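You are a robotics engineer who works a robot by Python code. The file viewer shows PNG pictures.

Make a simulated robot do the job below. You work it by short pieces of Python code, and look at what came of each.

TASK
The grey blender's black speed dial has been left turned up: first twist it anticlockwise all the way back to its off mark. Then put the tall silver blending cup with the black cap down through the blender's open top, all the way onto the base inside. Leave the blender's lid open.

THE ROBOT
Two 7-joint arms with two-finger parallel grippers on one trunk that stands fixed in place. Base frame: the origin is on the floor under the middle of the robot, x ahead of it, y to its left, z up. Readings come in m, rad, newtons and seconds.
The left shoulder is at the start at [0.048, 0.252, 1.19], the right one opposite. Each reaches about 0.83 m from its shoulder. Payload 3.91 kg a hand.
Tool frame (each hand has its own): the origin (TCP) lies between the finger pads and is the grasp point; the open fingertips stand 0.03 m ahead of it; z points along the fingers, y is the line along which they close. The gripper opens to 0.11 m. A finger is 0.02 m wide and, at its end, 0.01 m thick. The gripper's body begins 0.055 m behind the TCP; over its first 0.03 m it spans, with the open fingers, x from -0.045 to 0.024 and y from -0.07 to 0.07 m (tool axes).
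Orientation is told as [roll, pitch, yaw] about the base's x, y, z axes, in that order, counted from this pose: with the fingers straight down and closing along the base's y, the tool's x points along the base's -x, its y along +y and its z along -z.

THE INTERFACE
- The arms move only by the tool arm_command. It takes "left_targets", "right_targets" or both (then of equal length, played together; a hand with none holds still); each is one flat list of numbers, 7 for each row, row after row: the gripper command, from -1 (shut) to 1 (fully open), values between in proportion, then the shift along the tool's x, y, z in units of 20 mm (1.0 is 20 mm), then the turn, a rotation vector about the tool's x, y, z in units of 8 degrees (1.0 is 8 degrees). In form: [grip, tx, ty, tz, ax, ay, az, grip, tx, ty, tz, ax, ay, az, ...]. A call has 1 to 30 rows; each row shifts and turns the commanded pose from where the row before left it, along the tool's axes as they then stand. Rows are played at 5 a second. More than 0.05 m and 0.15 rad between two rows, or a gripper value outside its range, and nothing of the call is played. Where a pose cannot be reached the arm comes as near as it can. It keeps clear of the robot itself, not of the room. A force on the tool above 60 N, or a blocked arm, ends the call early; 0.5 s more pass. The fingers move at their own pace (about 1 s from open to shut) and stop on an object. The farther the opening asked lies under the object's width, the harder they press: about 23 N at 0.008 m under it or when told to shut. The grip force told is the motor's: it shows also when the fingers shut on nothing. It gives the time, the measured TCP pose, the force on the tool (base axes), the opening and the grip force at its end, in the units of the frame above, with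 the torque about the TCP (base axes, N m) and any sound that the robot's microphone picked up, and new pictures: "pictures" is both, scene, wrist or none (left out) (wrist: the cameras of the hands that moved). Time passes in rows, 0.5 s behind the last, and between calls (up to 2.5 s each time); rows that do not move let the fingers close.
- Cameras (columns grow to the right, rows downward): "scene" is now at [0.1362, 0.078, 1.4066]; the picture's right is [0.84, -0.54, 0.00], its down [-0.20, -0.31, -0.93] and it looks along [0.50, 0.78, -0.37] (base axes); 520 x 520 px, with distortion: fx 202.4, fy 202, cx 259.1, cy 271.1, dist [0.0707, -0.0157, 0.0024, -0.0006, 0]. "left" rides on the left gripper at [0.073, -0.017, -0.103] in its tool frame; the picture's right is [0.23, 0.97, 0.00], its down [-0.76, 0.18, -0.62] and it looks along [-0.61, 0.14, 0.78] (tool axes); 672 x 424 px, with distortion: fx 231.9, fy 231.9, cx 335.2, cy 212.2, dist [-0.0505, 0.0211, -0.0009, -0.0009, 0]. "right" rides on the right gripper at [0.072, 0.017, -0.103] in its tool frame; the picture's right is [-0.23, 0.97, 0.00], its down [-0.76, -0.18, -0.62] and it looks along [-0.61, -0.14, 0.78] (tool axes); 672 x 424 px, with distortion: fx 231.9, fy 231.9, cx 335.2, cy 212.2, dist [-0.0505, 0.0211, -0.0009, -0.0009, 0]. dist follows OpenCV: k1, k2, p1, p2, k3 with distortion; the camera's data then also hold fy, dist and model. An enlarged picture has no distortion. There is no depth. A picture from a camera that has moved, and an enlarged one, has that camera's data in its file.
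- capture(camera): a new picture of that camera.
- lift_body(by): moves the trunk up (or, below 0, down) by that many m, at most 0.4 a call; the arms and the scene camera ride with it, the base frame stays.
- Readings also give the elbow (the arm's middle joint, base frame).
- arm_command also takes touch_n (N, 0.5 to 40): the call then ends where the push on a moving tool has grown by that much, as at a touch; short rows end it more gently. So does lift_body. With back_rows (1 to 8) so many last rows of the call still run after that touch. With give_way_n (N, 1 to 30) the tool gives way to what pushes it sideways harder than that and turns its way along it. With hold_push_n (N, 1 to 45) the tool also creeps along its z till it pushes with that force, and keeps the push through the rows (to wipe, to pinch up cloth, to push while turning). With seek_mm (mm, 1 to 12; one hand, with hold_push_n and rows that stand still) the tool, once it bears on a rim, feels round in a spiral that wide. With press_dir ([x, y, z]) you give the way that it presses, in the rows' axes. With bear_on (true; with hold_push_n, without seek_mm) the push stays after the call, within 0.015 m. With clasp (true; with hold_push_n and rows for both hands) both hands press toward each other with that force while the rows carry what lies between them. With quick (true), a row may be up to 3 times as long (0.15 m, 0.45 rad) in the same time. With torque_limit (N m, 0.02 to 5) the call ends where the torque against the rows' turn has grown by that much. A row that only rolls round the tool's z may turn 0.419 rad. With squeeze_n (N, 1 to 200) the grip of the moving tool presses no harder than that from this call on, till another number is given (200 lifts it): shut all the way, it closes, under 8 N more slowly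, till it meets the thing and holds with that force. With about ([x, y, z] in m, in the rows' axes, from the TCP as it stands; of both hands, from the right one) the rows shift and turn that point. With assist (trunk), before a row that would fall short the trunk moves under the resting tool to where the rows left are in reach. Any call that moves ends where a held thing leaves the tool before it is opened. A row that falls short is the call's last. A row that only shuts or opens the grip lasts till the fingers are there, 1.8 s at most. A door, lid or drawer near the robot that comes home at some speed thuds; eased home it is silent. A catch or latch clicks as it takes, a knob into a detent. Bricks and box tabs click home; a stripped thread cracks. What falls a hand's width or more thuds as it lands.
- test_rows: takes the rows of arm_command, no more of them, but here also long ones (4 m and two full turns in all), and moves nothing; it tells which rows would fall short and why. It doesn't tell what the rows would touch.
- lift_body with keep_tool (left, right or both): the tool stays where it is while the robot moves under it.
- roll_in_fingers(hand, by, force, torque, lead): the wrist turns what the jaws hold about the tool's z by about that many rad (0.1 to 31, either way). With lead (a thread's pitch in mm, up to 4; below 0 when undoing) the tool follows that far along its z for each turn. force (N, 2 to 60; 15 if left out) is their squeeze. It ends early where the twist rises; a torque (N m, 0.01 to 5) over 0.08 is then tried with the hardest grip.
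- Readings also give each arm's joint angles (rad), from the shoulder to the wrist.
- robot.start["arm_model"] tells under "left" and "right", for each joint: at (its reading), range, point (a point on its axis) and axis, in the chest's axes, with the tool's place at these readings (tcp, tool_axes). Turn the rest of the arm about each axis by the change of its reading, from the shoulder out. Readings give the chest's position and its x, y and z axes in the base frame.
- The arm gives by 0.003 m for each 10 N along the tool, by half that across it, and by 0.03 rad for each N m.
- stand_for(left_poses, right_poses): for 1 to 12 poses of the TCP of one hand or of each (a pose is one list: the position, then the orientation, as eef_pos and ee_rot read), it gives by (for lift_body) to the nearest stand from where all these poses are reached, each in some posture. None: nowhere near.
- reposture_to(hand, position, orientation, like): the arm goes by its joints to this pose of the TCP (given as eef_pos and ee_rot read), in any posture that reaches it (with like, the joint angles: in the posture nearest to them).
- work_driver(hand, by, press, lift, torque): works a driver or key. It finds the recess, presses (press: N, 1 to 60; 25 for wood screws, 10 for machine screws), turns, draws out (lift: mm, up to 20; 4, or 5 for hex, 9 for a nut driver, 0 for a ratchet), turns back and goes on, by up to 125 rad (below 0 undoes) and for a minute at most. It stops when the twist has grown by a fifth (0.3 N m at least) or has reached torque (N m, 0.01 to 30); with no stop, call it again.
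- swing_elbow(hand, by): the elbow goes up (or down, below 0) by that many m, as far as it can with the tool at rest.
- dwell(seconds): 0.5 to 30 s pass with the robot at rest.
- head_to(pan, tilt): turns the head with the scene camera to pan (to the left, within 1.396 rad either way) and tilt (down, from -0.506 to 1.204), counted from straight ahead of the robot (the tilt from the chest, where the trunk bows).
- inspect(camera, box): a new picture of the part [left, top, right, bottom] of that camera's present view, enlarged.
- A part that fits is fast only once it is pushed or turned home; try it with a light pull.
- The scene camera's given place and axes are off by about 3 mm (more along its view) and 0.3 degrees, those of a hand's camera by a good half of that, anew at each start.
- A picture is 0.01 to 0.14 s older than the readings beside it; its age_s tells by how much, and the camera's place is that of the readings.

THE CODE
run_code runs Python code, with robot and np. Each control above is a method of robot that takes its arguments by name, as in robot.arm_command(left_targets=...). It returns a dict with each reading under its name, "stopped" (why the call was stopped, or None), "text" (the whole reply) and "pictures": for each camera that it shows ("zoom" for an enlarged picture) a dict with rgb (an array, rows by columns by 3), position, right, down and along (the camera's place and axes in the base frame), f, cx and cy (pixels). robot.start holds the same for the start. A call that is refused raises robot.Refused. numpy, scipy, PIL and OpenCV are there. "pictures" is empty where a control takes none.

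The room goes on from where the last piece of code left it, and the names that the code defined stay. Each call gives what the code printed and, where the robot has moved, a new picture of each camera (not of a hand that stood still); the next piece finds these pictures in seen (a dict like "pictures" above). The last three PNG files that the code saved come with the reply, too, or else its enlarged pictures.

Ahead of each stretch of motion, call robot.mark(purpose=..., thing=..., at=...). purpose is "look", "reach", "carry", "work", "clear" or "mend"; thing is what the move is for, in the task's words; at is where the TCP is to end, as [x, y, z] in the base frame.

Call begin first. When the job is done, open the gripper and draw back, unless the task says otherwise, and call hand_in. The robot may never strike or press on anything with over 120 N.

Request:
begin()

```text
The code runs in /workdir/runs/start0.
time_s: 0.0
left_eef_pos: [0.4752, 0.2527, 1.3257]
left_ee_rot: [0.002, 0.002, 0.003]
left_wrist_force: [-0.7, 0.7, 0.6]
left_wrist_torque: [-0.01, -0.01, 0.0]
left_finger_gap: 0.1102
left_gripper_force: 0.1
left_joint angles: [2.642, 0.642, -1.662, 1.346, -1.068, 2.011, -2.349]
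left_elbow: [0.2665, 0.4271, 1.3711]
right_eef_pos: [0.3702, -0.2521, 1.3233]
right_ee_rot: [0.0, -0.003, 0.001]
right_wrist_force: [-0.2, -0.6, 0.1]
right_wrist_torque: [0.01, -0.02, 0.0]
right_finger_gap: 0.1102
right_gripper_force: 0.0
right_joint angles: [0.096, 2.452, 0.848, 1.752, 2.482, -1.716, 0.763]
right_elbow: [0.1415, -0.4463, 1.4469]
trunk travel left (down, up): [-0.448, 0.066]
chest position: [0.0292, -0.0005, 1.1976]
chest axes: [[0.9339, 0.0, -0.3574], [0.0, 1.0, 0.0], [0.3574, 0.0, 0.9339]]
head pan, tilt: [0.998, 0.375]
at 0 s; pictures: scene, right, left
```

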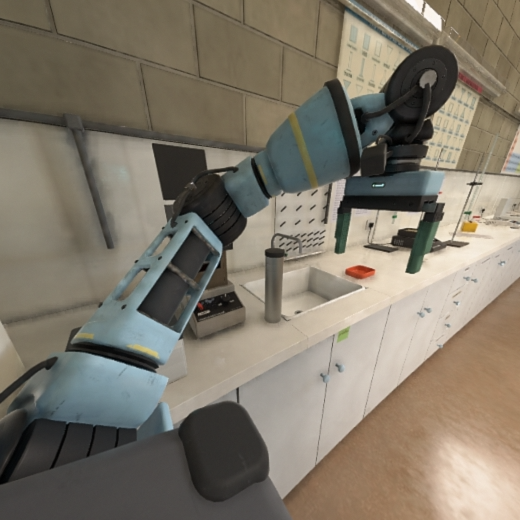

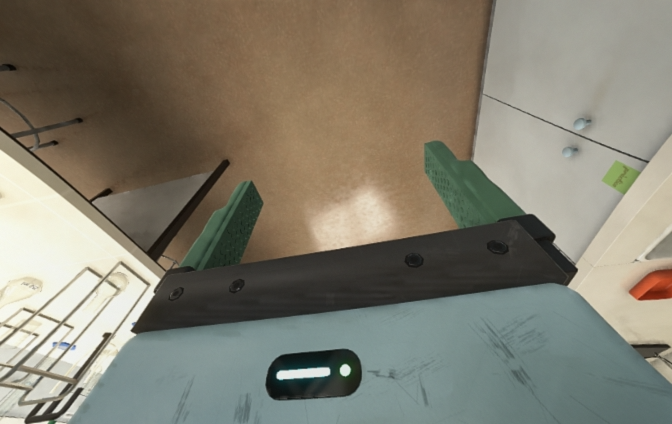

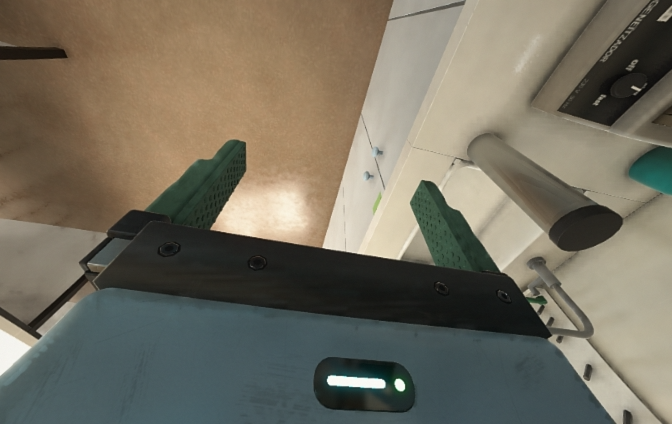

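```python
print(robot.start.keys())
for k,v in robot.start['pictures'].items():
    print(k, {a:(b if a!='rgb' else b.shape) for a,b in v.items()})
print(robot.start['arm_model'])
r=robot.inspect(camera='scene', box=[140,130,360,350])
r2=robot.inspect(camera='left', box=[460,0,672,260])
r3=robot.inspect(camera='left', box=[572,30,672,130])
```

```text
dict_keys(['stopped', 'text', 'time_s', 'left_eef_pos', 'left_ee_rot', 'left_wrist_force', 'left_wrist_torque', 'left_finger_gap', 'left_gripper_force', 'left_joint angles', 'left_elbow', 'right_eef_pos', 'right_ee_rot', 'right_wrist_force', 'right_wrist_torque', 'right_finger_gap', 'right_gripper_force', 'right_joint angles', 'right_elbow', 'trunk travel left (down, up)', 'chest position', 'chest axes', 'head pan, tilt', 'pictures', 'arm_model'])
scene {'position': array([0.1362, 0.078 , 1.4066]), 'right': array([ 0.8401, -0.5424,  0.    ]), 'down': array([-0.1985, -0.3074, -0.9307]), 'along': array([ 0.5048,  0.7818, -0.3659]), 'f': 202.4, 'cx': 259.1, 'cy': 271.1, 'fy': 202.0, 'dist': array([ 0.0707, -0.0157,  0.0024, -0.0006,  0.    ]), 'model': 'radial', 'age_s': 0.033, 'rgb': (520, 520, 3)}
right {'position': array([ 0.2965, -0.2352,  1.4272]), 'right': array([0.228 , 0.9737, 0.0027]), 'down': array([ 0.7592, -0.1795,  0.6256]), 'along': array([ 0.6096, -0.1406, -0.7802]), 'f': 231.9, 'cx': 335.2, 'cy': 212.2, 'fy': 231.9, 'dist': array([-0.0505,  0.0211, -0.0009, -0.0009,  0.    ]), 'model': 'radial', 'age_s': 0.039, 'rgb': (424, 672, 3)}
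left {'position': array([0.4043, 0.236 , 1.4288]), 'right': array([-2.276e-01,  9.737e-01, -5.000e-04]), 'down': array([0.7616, 0.1783, 0.6231]), 'along': array([ 0.6068,  0.1414, -0.7822]), 'f': 231.9, 'cx': 335.2, 'cy': 212.2, 'fy': 231.9, 'dist': array([-0.0505,  0.0211, -0.0009, -0.0009,  0.    ]), 'model': 'radial', 'age_s': 0.047, 'rgb': (424, 672, 3)}
{'left': {'at': [2.64243, 0.64176, -1.66208, 1.34495, -1.06849, 2.00992, -2.34921], 'range': [[-1.15192, 2.96706], [-0.40143, 2.56563], [-2.56563, 2.56563], [0.03491, 2.51327], [-2.86234, 2.86234], [-2.00713, 2.00713], [-3.00197, 3.00197]], 'point': [[0.02, 0.182, 0.0], [0.02, 0.252, 0.0], [0.0583, 0.3118, 0.0702], [0.1586, 0.4273, 0.2484], [0.2108, 0.3869, 0.3272], [0.3031, 0.2525, 0.4578], [0.3228, 0.2525, 0.4064]], 'axis': [[0.0, -1.0, 0.0], [-0.878, 0.0, 0.4787], [-0.3834, -0.5986, -0.7033], [0.8482, 0.073, -0.5246], [-0.442, 0.6434, -0.6251], [0.6642, 0.7031, 0.254], [-0.3578, 0.0006, 0.9338]], 'slides': [False, False, False, False, False, False, False], 'tcp': [0.3711, 0.2524, 0.2804], 'tool_axes': [[-0.9338, -0.0014, -0.3578], [-0.001, 1.0, -0.0011], [0.3578, -0.0006, -0.9338]]}, 'right': {'at': [0.09529, 2.45201, 0.84736, 1.75144, 2.48186, -1.71479, 0.76271], 'range': [[-1.15192, 2.96706], [-0.40143, 2.56563], [-2.56563, 2.56563], [0.03491, 2.51327], [-2.86234, 2.86234], [-2.00713, 2.00713], [-3.00197, 3.00197]], 'point': [[0.02, -0.182, 0.0], [0.02, -0.252, 0.0], [0.0127, -0.3155, 0.0767], [0.014, -0.4464, 0.2717], [0.0758, -0.3949, 0.3357], [0.2046, -0.2522, 0.4174], [0.2243, -0.2522, 0.366]], 'axis': [[0.0, -1.0, 0.0], [-0.9955, 0.0, -0.0951], [-0.0734, -0.6362, 0.768], [-0.7862, 0.5107, 0.3479], [0.6168, 0.6832, 0.391], [0.6446, -0.7234, 0.2473], [0.3586, 0.0004, -0.9335]], 'slides': [False, False, False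, False, False, False, False], 'tcp': [0.2727, -0.2521, 0.24], 'tool_axes': [[-0.9335, 0.0007, -0.3586], [0.0005, 1.0, 0.0006], [0.3586, 0.0004, -0.9335]]}}
at 0 s; pictures: 002_zoom.png, 003_zoom.png, 004_zoom.png
```

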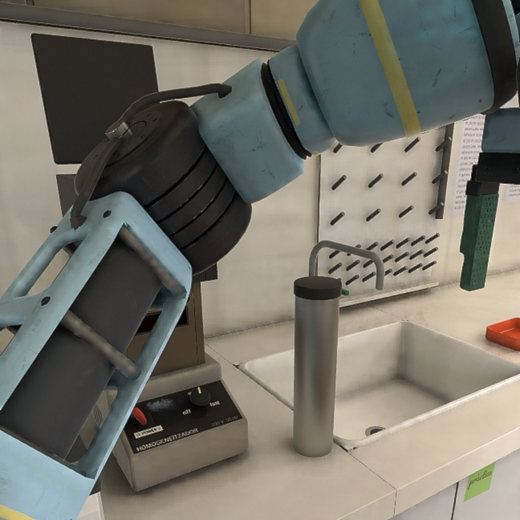

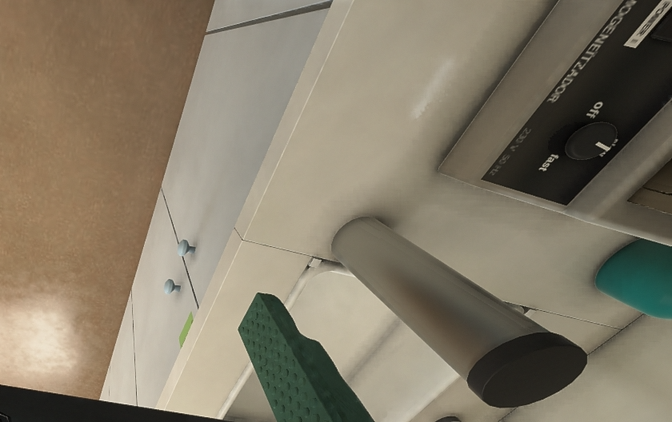

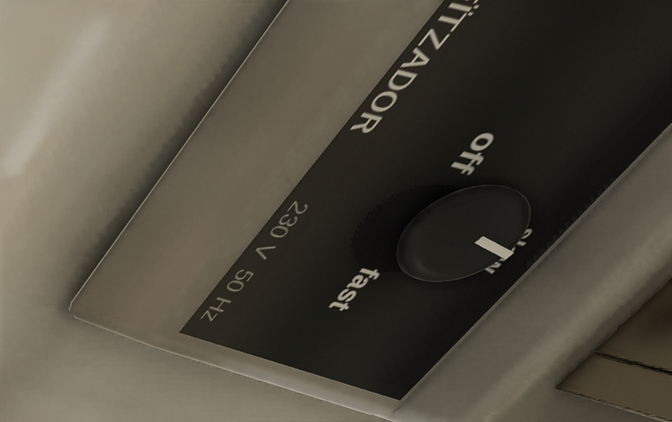

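```python
import cv2
from PIL import Image
from scipy.spatial.transform import Rotation as Rot
np.set_printoptions(precision=4, suppress=True, linewidth=150)
def ray(p,u,v):
    f=p['f']; fy=p.get('fy',f)
    if p.get('dist') is not None and np.any(p['dist']):
        K=np.array([[f,0,p['cx']],[0,fy,p['cy']],[0,0,1]])
        x,y=cv2.undistortPointsIter(np.array([[[u,v]]],float),K,np.array(p['dist'],float),None,None,(3,100,1e-9))[0,0]
    else: x=(u-p['cx'])/f; y=(v-p['cy'])/fy
    d=x*np.array(p['right'])+y*np.array(p['down'])+np.array(p['along'])
    return np.array(p['position']), d/np.linalg.norm(d)
def proj(p,X):
    X=np.atleast_2d(X)-np.array(p['position'])
    C=np.stack([X@np.array(p['right']),X@np.array(p['down']),X@np.array(p['along'])],1)
    f=p['f']; fy=p.get('fy',f)
    K=np.array([[f,0,p['cx']],[0,fy,p['cy']],[0,0,1]])
    d=p.get('dist'); d=np.zeros(5) if d is None else np.array(d,float)
    return cv2.projectPoints(C.astype(float),np.zeros(3),np.zeros(3),K,d)[0][:,0]
def tri(*rays):
    A=np.zeros((3,3));b=np.zeros(3)
    for o,d in rays:
        M=np.eye(3)-np.outer(d,d);A+=M;b+=M@o
    X=np.linalg.solve(A,b)
    return X,[round(float(np.linalg.norm(np.cross(X-o,d))),4) for o,d in rays]
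def onz(r,z):
    o,d=r; return o+d*(z-o[2])/d[2]
def zoom(cam,box):
    return robot.inspect(camera=cam,box=box)['pictures']['zoom']
zs0=r['pictures']['zoom']; zl0=r2['pictures']['zoom']; zl1=r3['pictures']['zoom']
print({a:b for a,b in zs0.items() if a!='rgb'})
zs1=zoom('scene',[180,270,260,350])
zs2=zoom('scene',[230,240,320,330])
zs3=zoom('scene',[135,130,255,250])
```

```text
{'position': array([0.1362, 0.078 , 1.4066]), 'right': array([ 0.8401, -0.5424,  0.    ]), 'down': array([-0.1985, -0.3074, -0.9307]), 'along': array([ 0.5048,  0.7818, -0.3659]), 'f': 487.5, 'cx': 280.4, 'cy': 332.0, 'age_s': 0.033}
at 0 s; pictures: 005_zoom.png, 006_zoom.png, 007_zoom.png
```

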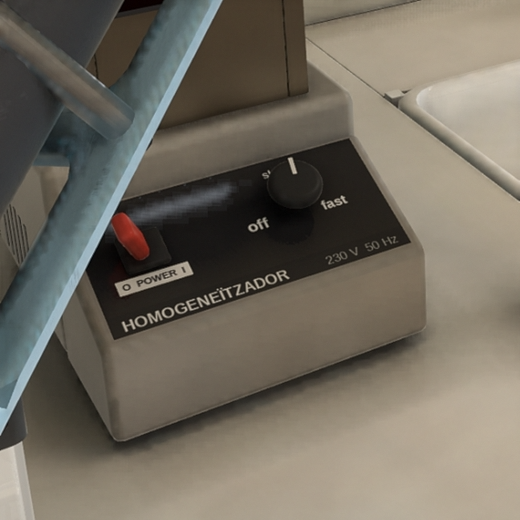

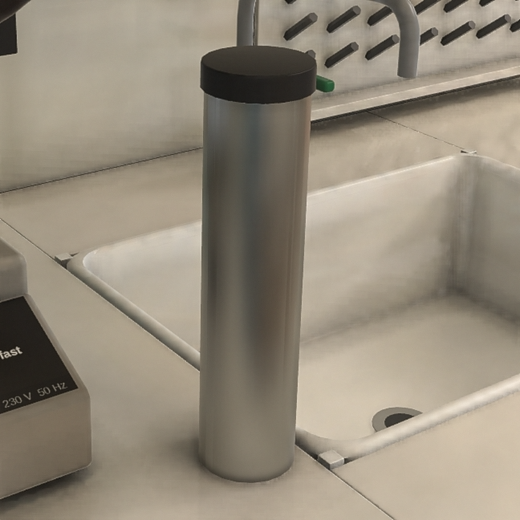

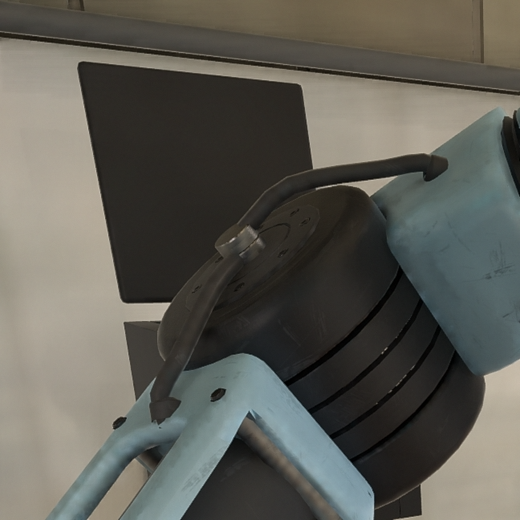

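```python
pts={'dial':((295,181),(464,233)),'panelFR':((411,241),(180,332)),'panelBR':((349,138),(400,400)),'off':((258,225),(473,154)),'fast':((334,202),(355,290)),'ptr_in':((294,173),(479,241)),'ptr_out':((290.5,158),(510,255)),'R':((283,276),(362,125))}
P={}
for k,(a,b) in pts.items():
    P[k],e=tri(ray(zs1,*a),ray(zl1,*b)); print(k,P[k],e)
print('captop',tri(ray(zs2,259,61),ray(zl0,534,375)))
zl2=zoom('left',[540,180,640,270])
zl3=zoom('left',[450,110,550,200])
zl4=zoom('left',[560,0,672,100])
```

```text
dial [0.3693 0.6457 1.073 ] [0.0007, 0.0007]
panelFR [0.4181 0.6126 1.0381] [0.0008, 0.0008]
panelBR [0.4184 0.6838 1.068 ] [0.0004, 0.0004]
off [0.3481 0.6474 1.0532] [0.0005, 0.0005]
fast [0.3912 0.648  1.0531] [0.0003, 0.0003]
ptr_in [0.3704 0.6494 1.0758] [0.0004, 0.0004]
ptr_out [0.372  0.6571 1.081 ] [0.0001, 0.0001]
R [0.3479 0.6173 1.0389] [0.0006, 0.0006]
captop (array([0.5156, 0.5746, 1.2322]), [0.0003, 0.0003])
at 0 s; pictures: 008_zoom.png, 009_zoom.png, 010_zoom.png
```

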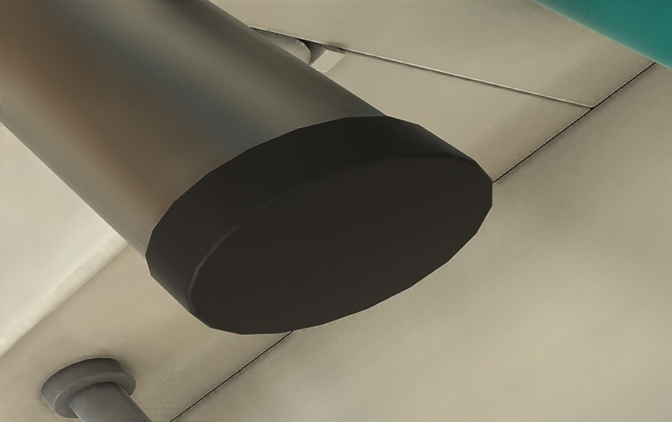

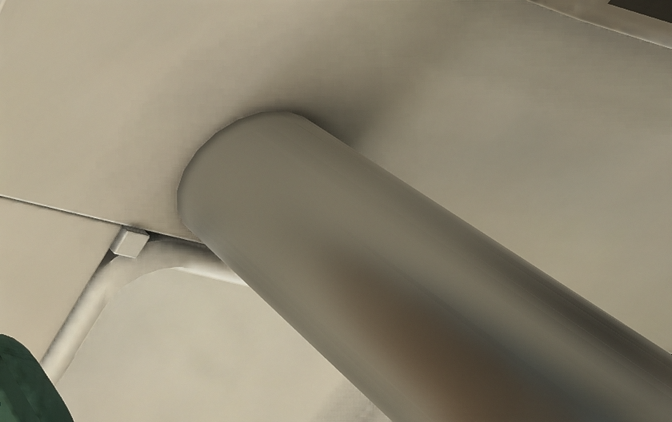

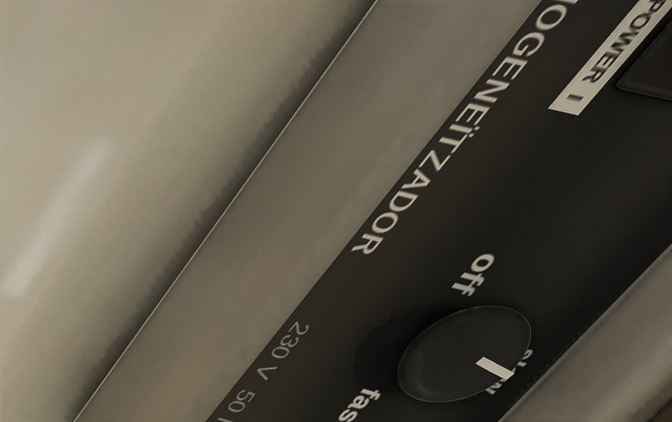

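```python
def rect(p,O,ex,ey,half=0.06,n=600):
    g=np.linspace(-half,half,n)
    U,V=np.meshgrid(g,-g)
    X=O+U.reshape(-1,1)*ex+V.reshape(-1,1)*ey
    uv=proj(p,X).reshape(n,n,2).astype(np.float32)
    return cv2.remap(np.ascontiguousarray(p['rgb']),uv[...,0],uv[...,1],cv2.INTER_LINEAR)
def gam(im,g=0.6): return (255*(im/255.)**g).astype(np.uint8)
sl=np.arctan2(P['panelBR'][2]-P['panelFR'][2],P['panelBR'][1]-P['panelFR'][1]); print(np.degrees(sl))
ex=np.array([1.,0,0]); ey=np.array([0,np.cos(sl),np.sin(sl)]); nrm=np.cross(ex,ey)
for k in P: print(k,[(round(float((P[k]-P['dial'])@a),4)) for a in (ex,ey,nrm)])
a=np.hstack([rect(zs1,P['dial'],ex,ey,0.04,400),rect(zl1,P['dial'],ex,ey,0.04,400)])
b=np.hstack([rect(zs1,P['dial']-0.019*nrm,ex,ey,0.04,400),rect(zl1,P['dial']-0.019*nrm,ex,ey,0.04,400)])
im=gam(np.vstack([a,b]))
for x in (200,600):
    for y in (200,600): cv2.drawMarker(im,(x,y),(255,0,0),cv2.MARKER_CROSS,15,1)
Image.fromarray(im).save('rect.png')
# counter height
print('sink clip',tri(ray(zs2,331,457),ray(zl3,131,243)))
```

```text
22.809876373110335
dial [0.0, 0.0, 0.0]
panelFR [0.0488, -0.044, -0.0194]
panelBR [0.0491, 0.0332, -0.0194]
off [-0.0212, -0.0062, -0.0189]
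fast [0.0219, -0.0056, -0.0193]
ptr_in [0.0011, 0.0045, 0.0012]
ptr_out [0.0027, 0.0136, 0.0029]
R [-0.0214, -0.0394, -0.0204]
sink clip (array([0.5585, 0.5428, 0.9765]), [0.0014, 0.0014])
at 0 s; pictures: rect.png
```

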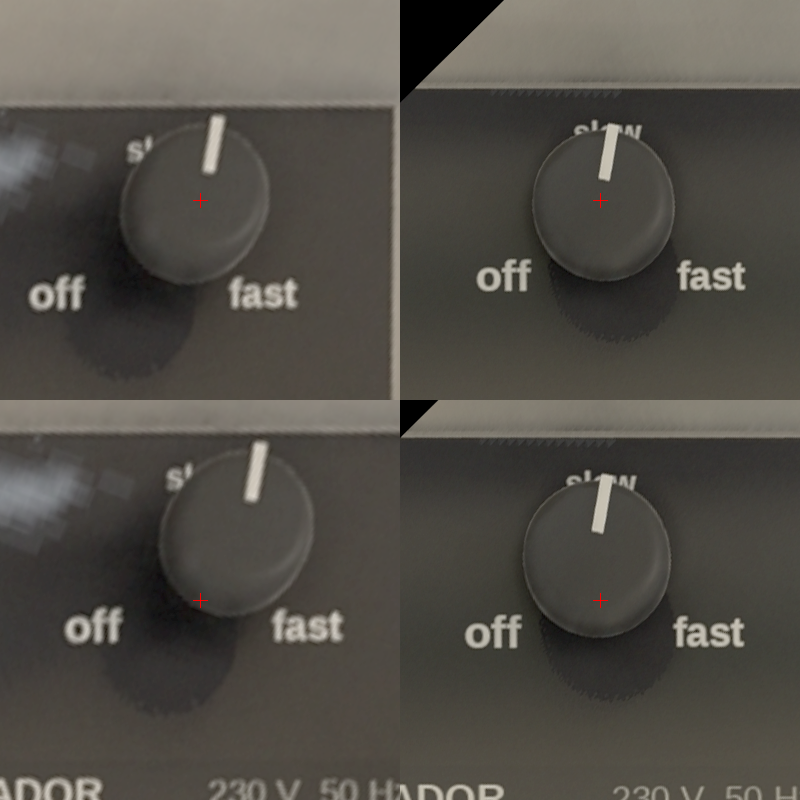

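```python
def ony(r,y):
    o,d=r; return o+d*(y-o[1])/d[1]
def onx(r,x):
    o,d=r; return o+d*(x-o[0])/d[0]
c,e=tri(ray(zs1,307,93),ray(zl1,556,388)); print('tower FR bottom',c,e)
def onplane(r,O,n):
    o,d=r; return o+d*((O-o)@n)/(d@n)
print('panel FL',onplane(ray(zs1,113,340),P['panelFR'],nrm))
print('switch',onplane(ray(zs1,143,250),P['panelFR'],nrm))
for y in (0.82,0.84,0.86,0.88):
    print(y,[ony(ray(zs3,*q),y) for q in [(79,62),(301,85),(121,302),(124,322)]])
# cup
for q in [(201,62),(317,62),(204,100),(310,100),(199,455),(295,455)]:
    o,d=ray(zs2,*q); v=np.array([0.5156,0.5746])-o[:2]; dd=d[:2]/np.linalg.norm(d[:2]); t=v@dd/np.linalg.norm(d[:2])
    print(q, round(float(dd[0]*v[1]-dd[1]*v[0]),4), (o+d*t))
print('cup bottom front',onz(ray(zs2,247,483),0.975))
for k in ('scene','left','right'):
    Image.fromarray(robot.start['pictures'][k]['rgb']).resize((np.array(robot.start['pictures'][k]['rgb'].shape[1::-1])*2).tolist(),Image.LANCZOS).save(f'/tmp/s_{k}.png')
zg=zoom('scene',[310,120,470,280])
zt=zoom('scene',[150,200,250,300])
```

```text
tower FR bottom [0.402  0.7004 1.0935] [0.0001, 0.0001]
panel FL [0.2603 0.6126 1.0381]
switch [0.2898 0.6534 1.0552]
0.82 [array([0.2538, 0.82  , 1.5282]), array([0.4048, 0.82  , 1.5278]), array([0.2559, 0.82  , 1.3777]), array([0.2557, 0.82  , 1.3639])]
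0.84 [array([0.2569, 0.84  , 1.5314]), array([0.4121, 0.84  , 1.531 ]), array([0.2591, 0.84  , 1.3769]), array([0.259 , 0.84  , 1.3628])]
0.86 [array([0.2601, 0.86  , 1.5347]), array([0.4193, 0.86  , 1.5343]), array([0.2623, 0.86  , 1.3762]), array([0.2622, 0.86  , 1.3616])]
0.88 [array([0.2633, 0.88  , 1.538 ]), array([0.4265, 0.88  , 1.5376]), array([0.2656, 0.88  , 1.3754]), array([0.2654, 0.88  , 1.3605])]
(201, 62) -0.0316 [0.4895 0.5925 1.2312]
(317, 62) 0.0317 [0.5398 0.5541 1.2326]
(204, 100) -0.0297 [0.4911 0.5915 1.2094]
(310, 100) 0.0288 [0.5377 0.5561 1.2108]
(199, 455) -0.0303 [0.4906 0.5918 0.9759]
(295, 455) 0.0297 [0.5383 0.5555 0.9791]
cup bottom front [0.4994 0.553  0.975 ]
at 0 s; pictures: s_scene.png, s_left.png, s_right.png
```

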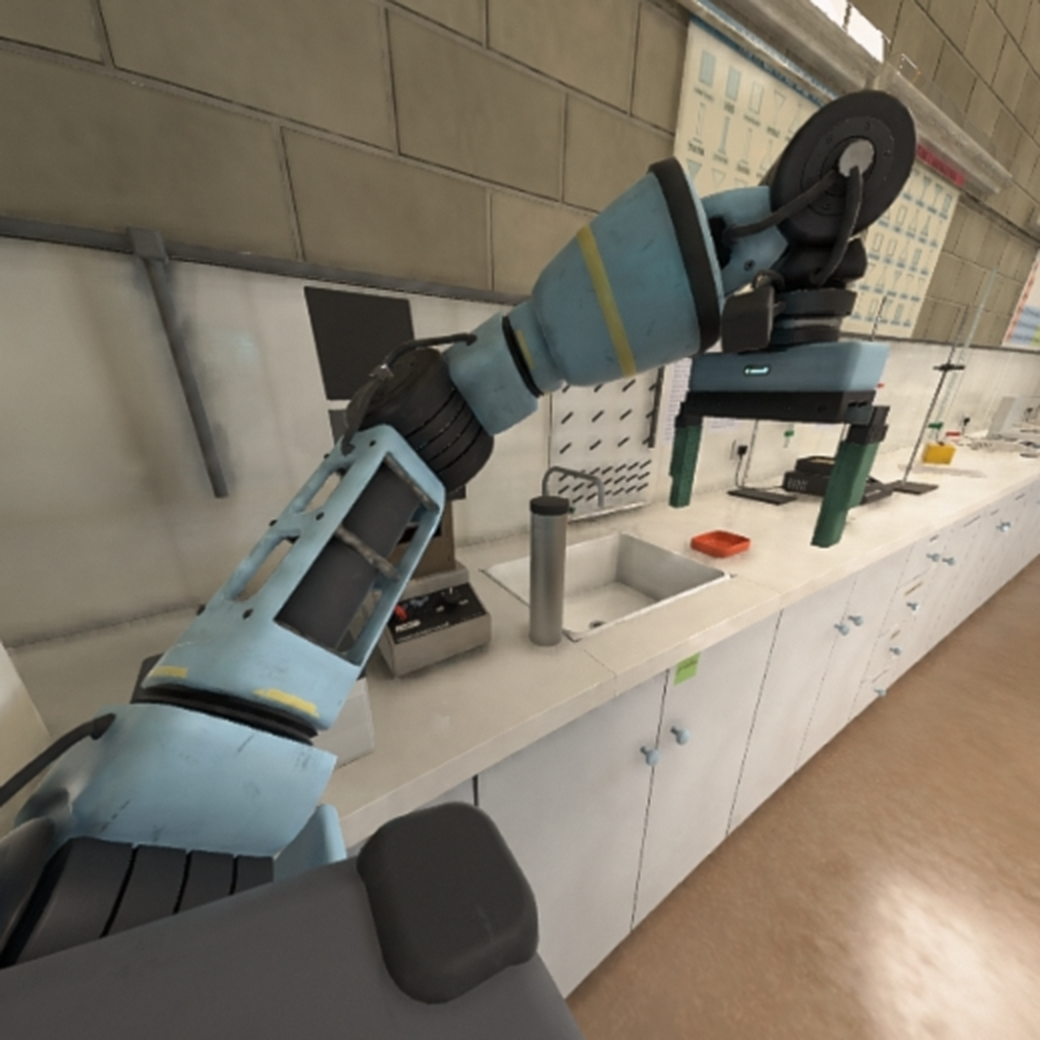

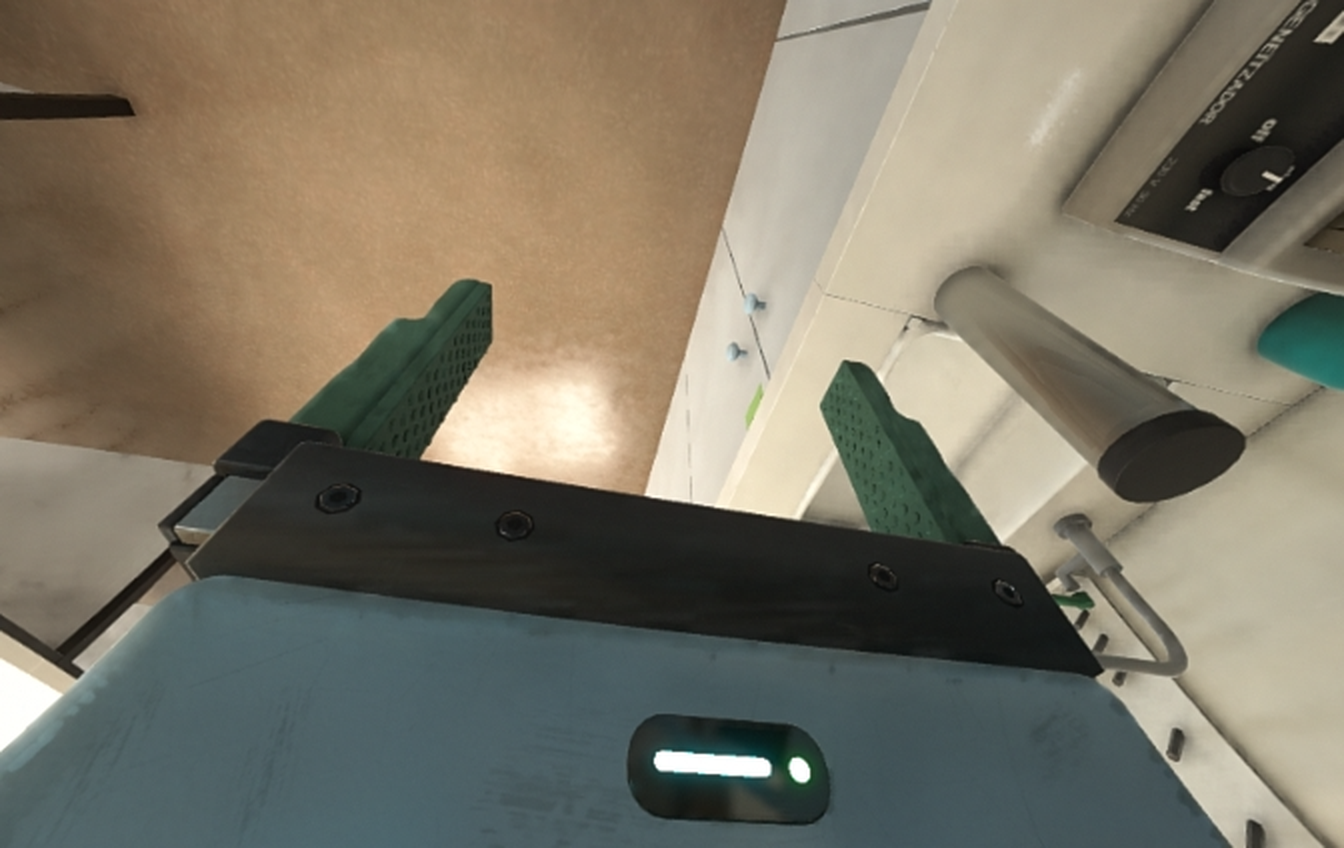

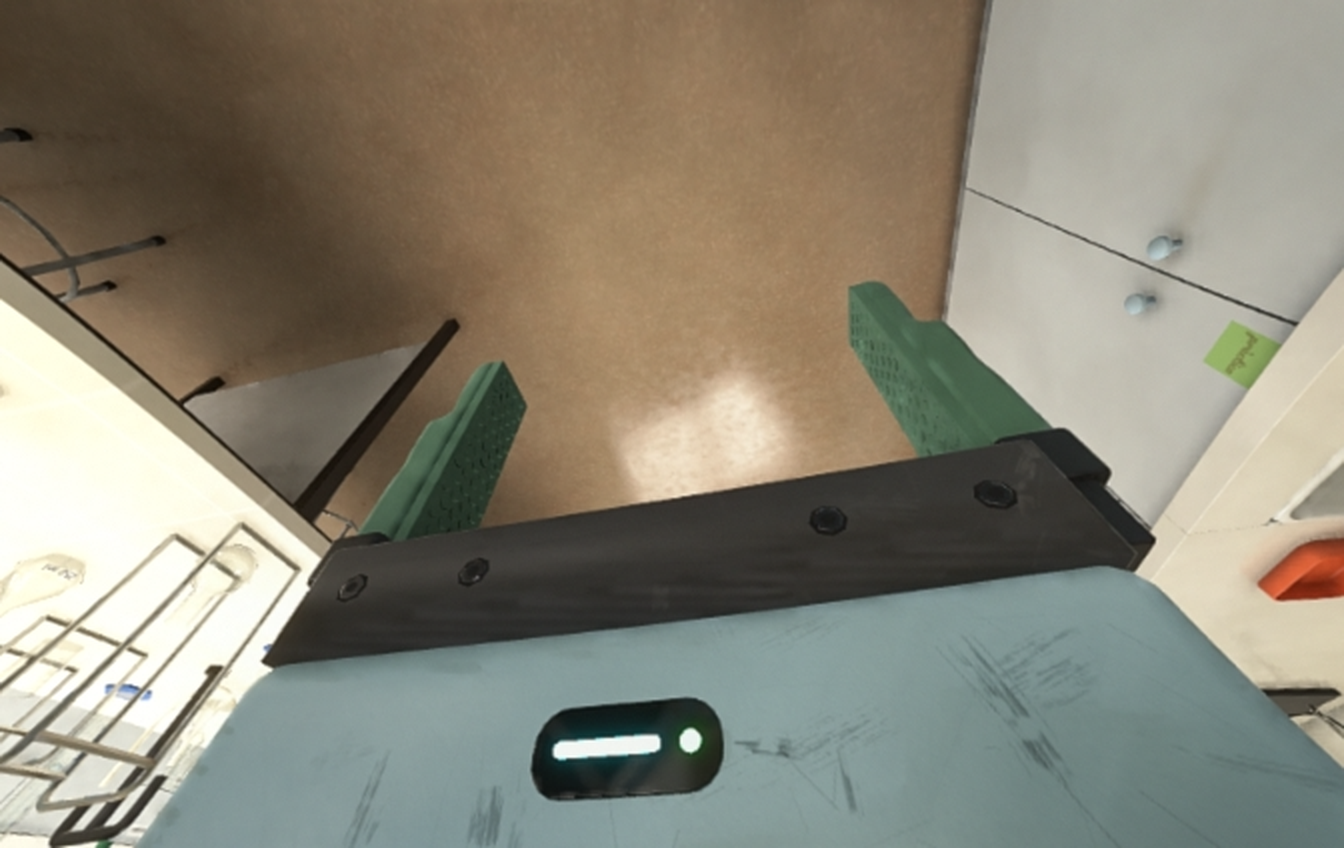

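```python
R0=np.diag([-1.,1,-1])
def R_of(rpy): return Rot.from_euler('xyz',rpy).as_matrix()@R0
def rpy_of(R): return Rot.from_matrix(R@R0.T).as_euler('xyz')
st=robot.start
Rl=R_of(st['left_ee_rot']); pl=np.array(st['left_eef_pos'])
def drawbox(im,p,O,R,lo,hi,col=(255,0,0),s=1):
    import itertools
    C=np.array(list(itertools.product(*zip(lo,hi))))
    for i in range(8):
        for j in range(i+1,8):
            if (C[i]!=C[j]).sum()==1:
                L=np.linspace(C[i],C[j],12)
                uv=proj(p,O+L@R.T)*s
                cv2.polylines(im,[np.round(uv).astype(np.int32)],False,col,1,cv2.LINE_AA)
im=cv2.resize(gam(zg['rgb']),None,fx=2,fy=2,interpolation=cv2.INTER_CUBIC)
drawbox(im,zg,pl,Rl,(-.045,-.07,-.085),(.024,.07,-.055),s=2)
Image.fromarray(im).save('g.png')
Image.fromarray(gam(zt['rgb'])).save('t.png')
M=st['arm_model']['left']
def fk(q,s,full=False):
    Rr=np.eye(3); t=np.zeros(3); pts=[]
    for i in range(7):
        a=np.array(M['axis'][i]); a=a/np.linalg.norm(a); p=np.array(M['point'][i])
        pts.append(Rr@p+t)
        Ri=Rot.from_rotvec(a*(q[i]-M['at'][i])).as_matrix()
        t=t+Rr@(p-Ri@p); Rr=Rr@Ri
    C=np.array(s['chest axes']).T; c=np.array(s['chest position'])
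    p=c+C@(Rr@np.array(M['tcp'])+t); R=C@Rr@np.array(M['tool_axes']).T
    if full: return p,R,np.array([c+C@x for x in pts])
    return p,R
print(fk(st['left_joint angles'],st,True))
```

```text
(array([0.4757, 0.2519, 1.3265]), array([[-1.    , -0.0006, -0.0011],
       [-0.0007,  1.    ,  0.0003],
       [ 0.0011,  0.0002, -1.    ]]), array([[0.0479, 0.1815, 1.1905],
       [0.0479, 0.2515, 1.1905],
       [0.1087, 0.3113, 1.2423],
       [0.2661, 0.4269, 1.3728],
       [0.343 , 0.3864, 1.4277],
       [0.4759, 0.2519, 1.5165],
       [0.4758, 0.2519, 1.4615]]))
at 0 s; pictures: g.png, t.png
```

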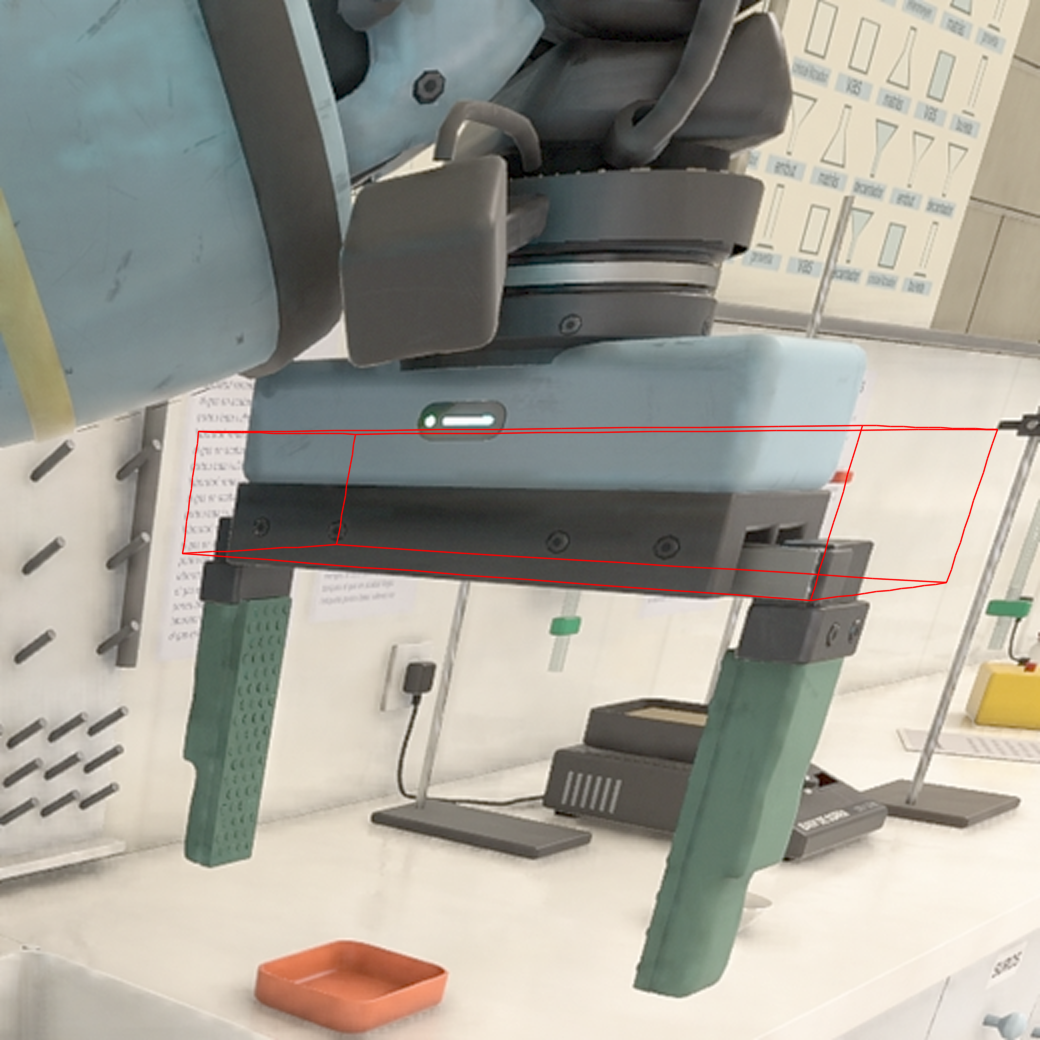

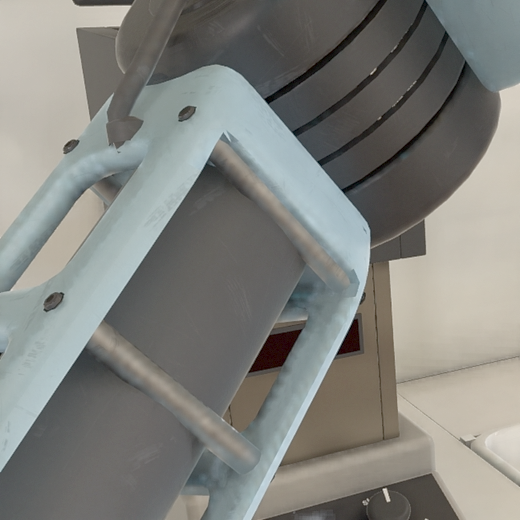

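```python
S=st['pictures']['scene']
print('hood FR bottom',ony(ray(zt,426,254),0.69), 'hood BL top',ony(ray(zt,77,28),0.845))
b=onz(ray(S,187,376),0.975); print('box',b,ony(ray(S,183,340),b[1]))
print('dark',onz(ray(S,72,329),1.07),'left thing',onz(ray(S,24,369),0.975),onz(ray(S,0,322),0.975), ray(S,0,322))
print('counter edge',onz(ray(S,307,339),0.975),onz(ray(S,171,410),0.975),'wall',onz(ray(S,60,312),0.975))
za=zoom('scene',[0,260,200,460])
def pose(s,h='left'): return np.array(s[h+'_eef_pos']),R_of(s[h+'_ee_rot'])
def rows_from(p,R,path):
    out=[]
    for (p2,R2,g) in path:
        d=R.T@(p2-p); w=Rot.from_matrix(R.T@R2).as_rotvec()
        out+= [float(g)]+list(map(float,d/0.02))+list(map(float,np.degrees(w)/8))
        p,R=p2,R2
    return out
def gr(gap): return float(np.clip(gap/0.055-1,-1,1))
def slerp(Ra,Rb,t): return Ra@Rot.from_rotvec(t*Rot.from_matrix(Ra.T@Rb).as_rotvec()).as_matrix()
def ease(t): return t*t*(3-2*t)
def bez(ps,t):
    ps=[np.array(x,float) for x in ps]
    while len(ps)>1: ps=[a*(1-t)+b*t for a,b in zip(ps[:-1],ps[1:])]
    return ps[0]
def Rdial(th):
    th=np.radians(th); x=np.cos(th)*ex+np.sin(th)*ey; z=-nrm
    return np.stack([x,np.cross(z,x),z],1)
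dial_base=P['dial']+0.0002*ex+0.0004*ey-0.0193*nrm
pg=dial_base+0.036*nrm; pp=dial_base+0.085*nrm
print(dial_base,pg,pp)
for th in (180,195,210):
    t=robot.test_rows(left_targets=rows_from(pl,Rl,[(pp,Rdial(th),0),(pg,Rdial(th),0),(pg,Rdial(th+75),0),(pg,Rdial(th+150),0)]))
    print(th,t['text'])
```

```text
hood FR bottom [0.4251 0.69   1.224 ] hood BL top [0.2602 0.845  1.3625]
box [0.1948 0.4988 0.975 ] [0.1977 0.4988 1.0826]
dark [-0.0204  0.7182  1.07  ] left thing [-0.1362  0.7558  0.975 ] [-0.2669  1.0856  0.975 ] (array([0.1362, 0.078 , 1.4066]), array([-0.3451,  0.8627, -0.3695]))
counter edge [0.5428 0.4319 0.975 ] [0.1463 0.4331 0.975 ] wall [-0.1159  1.0556  0.975 ]
[0.3695 0.6536 1.0554] [0.3695 0.6396 1.0886] [0.3695 0.6206 1.1337]
180 left hand would fall short: row 1, 2 (row 1: joint 6, 7 at its end (1 is at the shoulder); short by 0.021 m and 0.017 rad; another posture of the arm reaches the last pose; with assist the robot looks for a place from which the rows are in reach)
195 every row is in reach
210 every row is in reach
at 0 s; pictures: scene, 013_zoom.png
```

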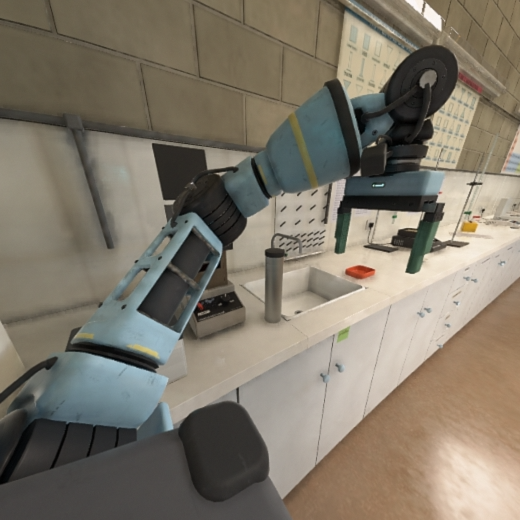

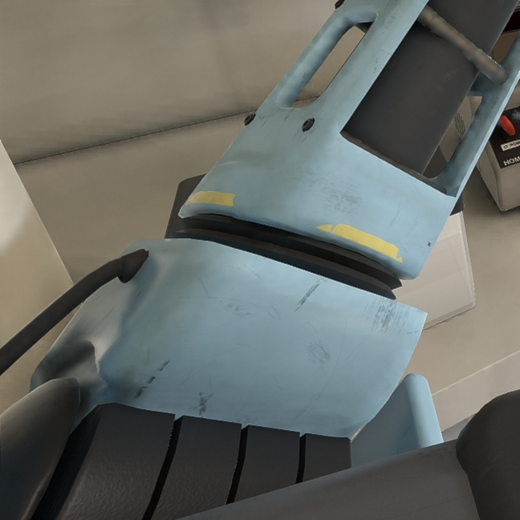

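```python
from scipy.optimize import least_squares
lo,hi=np.array(M['range']).T
def ik(p,R,s,q0,elz=None,w=0.003):
    q0=np.clip(q0,lo+1e-3,hi-1e-3)
    def f(q):
        a,B,pts=fk(q,s,True)
        r=list(a-p)+list(0.3*Rot.from_matrix(R.T@B).as_rotvec())+list(w*(q-q0))
        if elz is not None: r.append(0.1*(pts[3,2]-elz))
        return r
    z=least_squares(f,q0,bounds=(lo,hi))
    return z.x,np.linalg.norm(z.fun[:6]),fk(z.x,s,True)[2]
q0=np.array(st['left_joint angles'])
for ez in (None,1.45,1.40,1.35,1.3,1.25):
    q,e,pt=ik(pg,Rdial(200),st,q0,ez); print(ez,q,round(e,4),pt[3],pt[5])
# approach path
TH0=200
Rd=Rdial(TH0)
pp=dial_base+0.10*nrm
ctrl=[pl,pl+[-0.05,0.10,-0.03],pp+0.13*nrm+[0,-0.03,0],pp]
N=16
path1=[(bez(ctrl,ease(t)),slerp(Rl,Rd,min(1,ease(t)*1.25)),gr(0.11+(0.05-0.11)*ease(t))) for t in np.arange(1,N+1)/N]
q=q0
for p_,R_,g in path1:
    q,e,pt=ik(p_,R_,st,q); print(p_,q,round(e,4),pt[3])
rows=rows_from(pl,Rl,path1); print(np.abs(np.array(rows).reshape(-1,7)).max(0))
print(robot.test_rows(left_targets=rows)['text'])
```

```text
None [ 2.438   1.5962 -1.8422  1.7541 -1.9489  1.8444 -2.7324] 0.0001 [0.0697 0.5849 1.1932] [0.3696 0.5659 1.2637]
1.45 [ 0.1649  2.4448 -0.4735  1.755  -1.1247  0.8824 -2.7644] 0.0002 [0.1231 0.4756 1.4266] [0.3693 0.5659 1.2638]
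1.4 [ 0.2915  2.2456 -0.3661  1.7549 -1.3536  1.1037 -2.6737] 0.0002 [0.0905 0.5181 1.3873] [0.3693 0.5659 1.2637]
1.35 [ 0.4034  2.0628 -0.2846  1.755  -1.5223  1.3086 -2.6445] 0.0002 [0.071  0.5488 1.3412] [0.3693 0.5659 1.2637]
1.3 [ 2.0098  1.5952 -1.4235  1.7537 -1.939   1.8341 -2.7281] 0.0002 [0.069  0.5849 1.1964] [0.3696 0.5659 1.2638]
1.25 [ 2.2178  1.5947 -1.6271  1.7534 -1.9437  1.8392 -2.7301] 0.0002 [0.0695 0.5849 1.1949] [0.3697 0.5659 1.2638]
[0.4735 0.2561 1.3247] [ 2.652   0.6541 -1.6781  1.3622 -1.0655  2.0071 -2.3455] 0.0 [0.263  0.4303 1.3732]
[0.4687 0.266  1.3218] [ 2.6669  0.6816 -1.6974  1.3948 -1.0698  2.0071 -2.3386] 0.0 [0.2569 0.4381 1.3725]
[0.4613 0.2823 1.3174] [ 2.6944  0.7246 -1.7335  1.443  -1.077   2.0063 -2.3326] 0.0 [0.2464 0.45   1.3717]
[0.4516 0.3049 1.3114] [ 2.7333  0.7811 -1.7836  1.501  -1.0917  2.0071 -2.3311] 0.0 [0.232  0.465  1.3698]
[0.4403 0.3332 1.3039] [ 2.7882  0.8472 -1.8549  1.5629 -1.1151  2.0071 -2.3395] 0.0 [0.2135 0.4819 1.3669]
[0.428  0.3664 1.2948] [ 2.8573  0.9196 -1.9451  1.623  -1.1526  2.0071 -2.3593] 0.0 [0.1921 0.4993 1.362 ]
[0.4155 0.403  1.2837] [ 2.9373  0.9945 -2.0505  1.6769 -1.2078  2.0071 -2.3893] 0.0 [0.1694 0.516  1.3544]
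[0.4036 0.4411 1.2703] [ 2.9671  1.0781 -2.1065  1.7193 -1.303   2.0071 -2.417 ] 0.0084 [0.1536 0.5325 1.337 ]
[0.393  0.4787 1.2546] [ 2.9671  1.1616 -2.1362  1.7429 -1.4192  2.0071 -2.453 ] 0.0185 [0.1417 0.5468 1.3156]
[0.3843 0.5138 1.2368] [ 2.9671  1.2397 -2.1658  1.7536 -1.5377  2.0071 -2.4966] 0.0237 [0.13   0.5581 1.2947]
[0.3777 0.5448 1.2173] [ 2.9671  1.3124 -2.1919  1.7605 -1.6513  2.0071 -2.5375] 0.0237 [0.1187 0.567  1.2746]
[0.3733 0.5704 1.1974] [ 2.9671  1.3839 -2.205   1.7634 -1.7385  2.0071 -2.5915] 0.0186 [0.1071 0.574  1.2546]
[0.3709 0.5901 1.1785] [ 2.9671  1.4464 -2.2109  1.7657 -1.8003  2.0071 -2.6445] 0.0108 [0.0968 0.5787 1.2371]
[0.3698 0.6039 1.1625] [ 2.9671  1.4932 -2.2165  1.7708 -1.845   2.0071 -2.6797] 0.0031 [0.0889 0.5814 1.2237]
[0.3695 0.612  1.1516] [ 2.9621  1.5188 -2.2225  1.7706 -1.8713  1.9974 -2.6992] 0.0 [0.0848 0.5826 1.2161]
[0.3695 0.6148 1.1476] [ 2.9585  1.5258 -2.2262  1.7682 -1.8796  1.989  -2.7053] 0.0 [0.0837 0.5829 1.2139]
[0.9877 0.4724 1.8142 1.4303 0.3269 0.0598 0.2855]
left hand would fall short: row 8, 9, 10 (row 8: joint 1, 6 at its end (1 is at the shoulder); short by 0.021 m and 0.035 rad; another posture of the arm reaches the last pose; with assist the robot looks for a place from which the rows are in reach)
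at 0 s; pictures: scene
```

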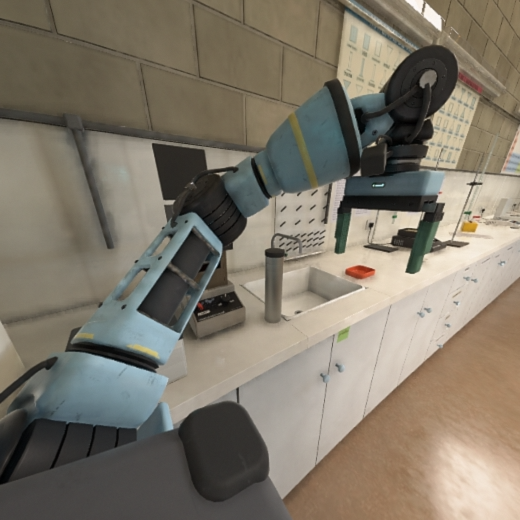

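```python
robot.mark(purpose='reach',thing="the blender's black speed dial",at=pg.tolist())
s=robot.lift_body(by=0.06)
print(s['text'])
```

```text
time_s: 1.3
left_eef_pos: [0.4793, 0.251, 1.3833]
left_ee_rot: [-0.003, 0.004, 0.002]
left_wrist_force: [0.2, 0.7, -0.3]
left_wrist_torque: [0.0, 0.01, 0.0]
left_finger_gap: 0.1102
left_gripper_force: 0.0
left_joint angles: [2.372, 0.557, -1.672, 1.164, -1.136, 2.007, -2.463]
left_elbow: [0.2484, 0.4037, 1.4308]
right_eef_pos: [0.3741, -0.2523, 1.3816]
right_ee_rot: [0.0, 0.005, -0.001]
right_wrist_force: [0.0, -0.8, 0.4]
right_wrist_torque: [-0.03, -0.01, 0.02]
right_finger_gap: 0.1102
right_gripper_force: 0.0
right_joint angles: [-0.148, 2.562, 0.726, 1.632, 2.513, -1.651, 0.632]
right_elbow: [0.1183, -0.4203, 1.5225]
trunk travel left (down, up): [-0.508, 0.006]
chest position: [-0.0095, 0.0002, 1.2577]
chest axes: [[0.9882, 0.0, -0.1531], [0.0, 1.0, -0.0001], [0.1531, 0.0001, 0.9882]]
head pan, tilt: [0.997, 0.375]
at 1 s; pictures: scene, right, left
```

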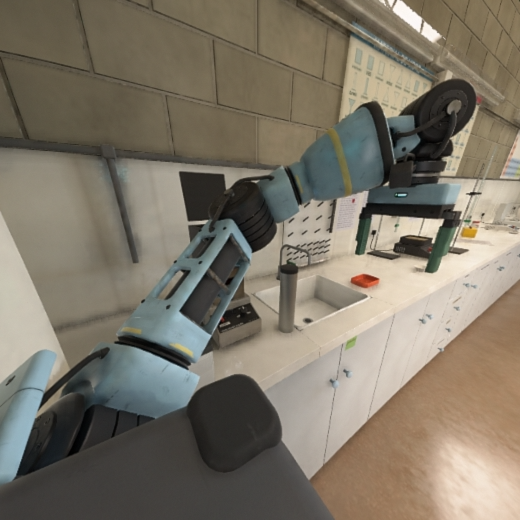

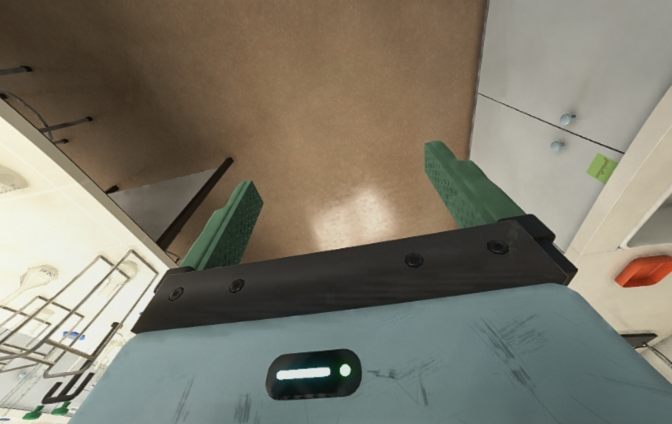

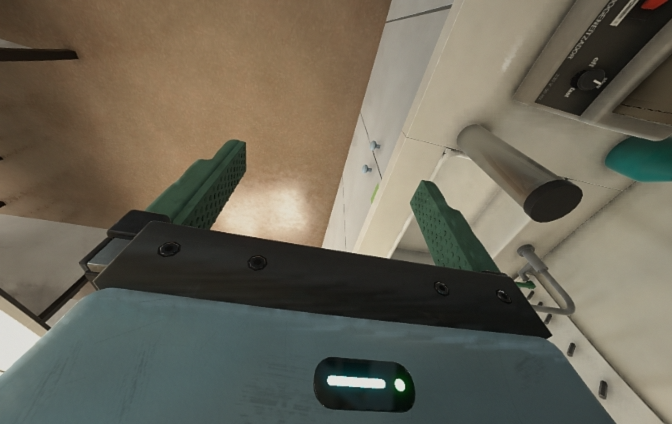

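```python
s1=s; seen1=dict(seen)
pl,Rl=pose(s); q0=np.array(s['left_joint angles'])
pp=dial_base+0.09*nrm
ctrl=[pl,pl+[-0.06,0.10,-0.05],pp+0.12*nrm+[0,-0.02,0],pp]
N=16
path1=[(bez(ctrl,ease(t)),slerp(Rl,Rd,min(1,ease(t)*1.25)),gr(0.11+(0.046-0.11)*ease(t))) for t in np.arange(1,N+1)/N]
q=q0
for p_,R_,g in path1:
    q,e,pt=ik(p_,R_,s,q); print(p_,q,round(e,4),pt[3])
rows=rows_from(pl,Rl,path1); print(np.abs(np.array(rows).reshape(-1,7)).max(0), np.linalg.norm(np.array(rows).reshape(-1,7)[:,1:4],axis=1).max())
print(robot.test_rows(left_targets=rows)['text'])
zb=zoom('left',[500,0,672,190])
zc=zoom('scene',[165,160,315,350])
```

```text
[0.4773 0.2544 1.3816] [ 2.3754  0.5668 -1.6737  1.183  -1.1375  2.0052 -2.4516] 0.0 [0.2482 0.4057 1.4319]
[0.4716 0.2644 1.3767] [ 2.3804  0.6027 -1.681   1.233  -1.146   2.0035 -2.4325] 0.0 [0.243  0.4163 1.4294]
[0.463  0.2811 1.3686] [ 2.3878  0.6589 -1.6933  1.3059 -1.1622  2.0025 -2.4081] 0.0 [0.2342 0.4324 1.4249]
[0.4521 0.3044 1.3574] [ 2.3967  0.7322 -1.7106  1.3922 -1.1892  2.0038 -2.3854] 0.0 [0.2221 0.4526 1.4177]
[0.4397 0.334  1.3431] [ 2.4114  0.819  -1.7413  1.4826 -1.2267  2.0042 -2.3726] 0.0 [0.2059 0.4751 1.4084]
[0.4267 0.3688 1.3258] [ 2.4293  0.9153 -1.7824  1.5687 -1.2803  2.0046 -2.3735] 0.0 [0.1866 0.4982 1.3962]
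[0.4138 0.4074 1.3058] [ 2.4421  1.0171 -1.8234  1.6433 -1.3551  2.0071 -2.3888] 0.0 [0.1657 0.52   1.3802]
[0.4019 0.4474 1.2836] [ 2.4476  1.1186 -1.8629  1.7011 -1.4485  2.0071 -2.4175] 0.0 [0.1444 0.539  1.3614]
[0.3916 0.4865 1.2597] [ 2.4429  1.2136 -1.8983  1.7401 -1.5543  1.9995 -2.455 ] 0.0 [0.1243 0.5541 1.3414]
[0.3832 0.5226 1.2352] [ 2.4305  1.2956 -1.9327  1.7612 -1.6613  1.9788 -2.4926] 0.0 [0.1065 0.5649 1.3226]
[0.377  0.5536 1.211 ] [ 2.4109  1.3607 -1.9651  1.7678 -1.7593  1.9454 -2.5211] 0.0 [0.0922 0.5719 1.3068]
[0.373  0.5785 1.1882] [ 2.3881  1.411  -1.9912  1.7565 -1.8241  1.8976 -2.5608] 0.0 [0.0808 0.5764 1.2941]
[0.3707 0.597  1.1683] [ 2.3656  1.4457 -2.0123  1.7366 -1.8605  1.846  -2.6002] 0.0 [0.0728 0.579  1.2852]
[0.3698 0.6094 1.1525] [ 2.3455  1.4657 -2.0296  1.7191 -1.8828  1.8022 -2.6235] 0.0 [0.0681 0.5803 1.2796]
[0.3695 0.6164 1.1421] [ 2.3314  1.4754 -2.0414  1.7073 -1.8944  1.7724 -2.6348] 0.0 [0.0659 0.5809 1.2766]
[0.3695 0.6187 1.1383] [ 2.3262  1.4782 -2.0457  1.7031 -1.8981  1.7616 -2.6381] 0.0 [0.0653 0.5811 1.2757]
[0.9869 0.5256 1.8231 1.6918 0.3308 0.062  0.2865] 2.3658530992865487
every row is in reach
at 1 s; pictures: scene, 023_zoom.png, 024_zoom.png
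```

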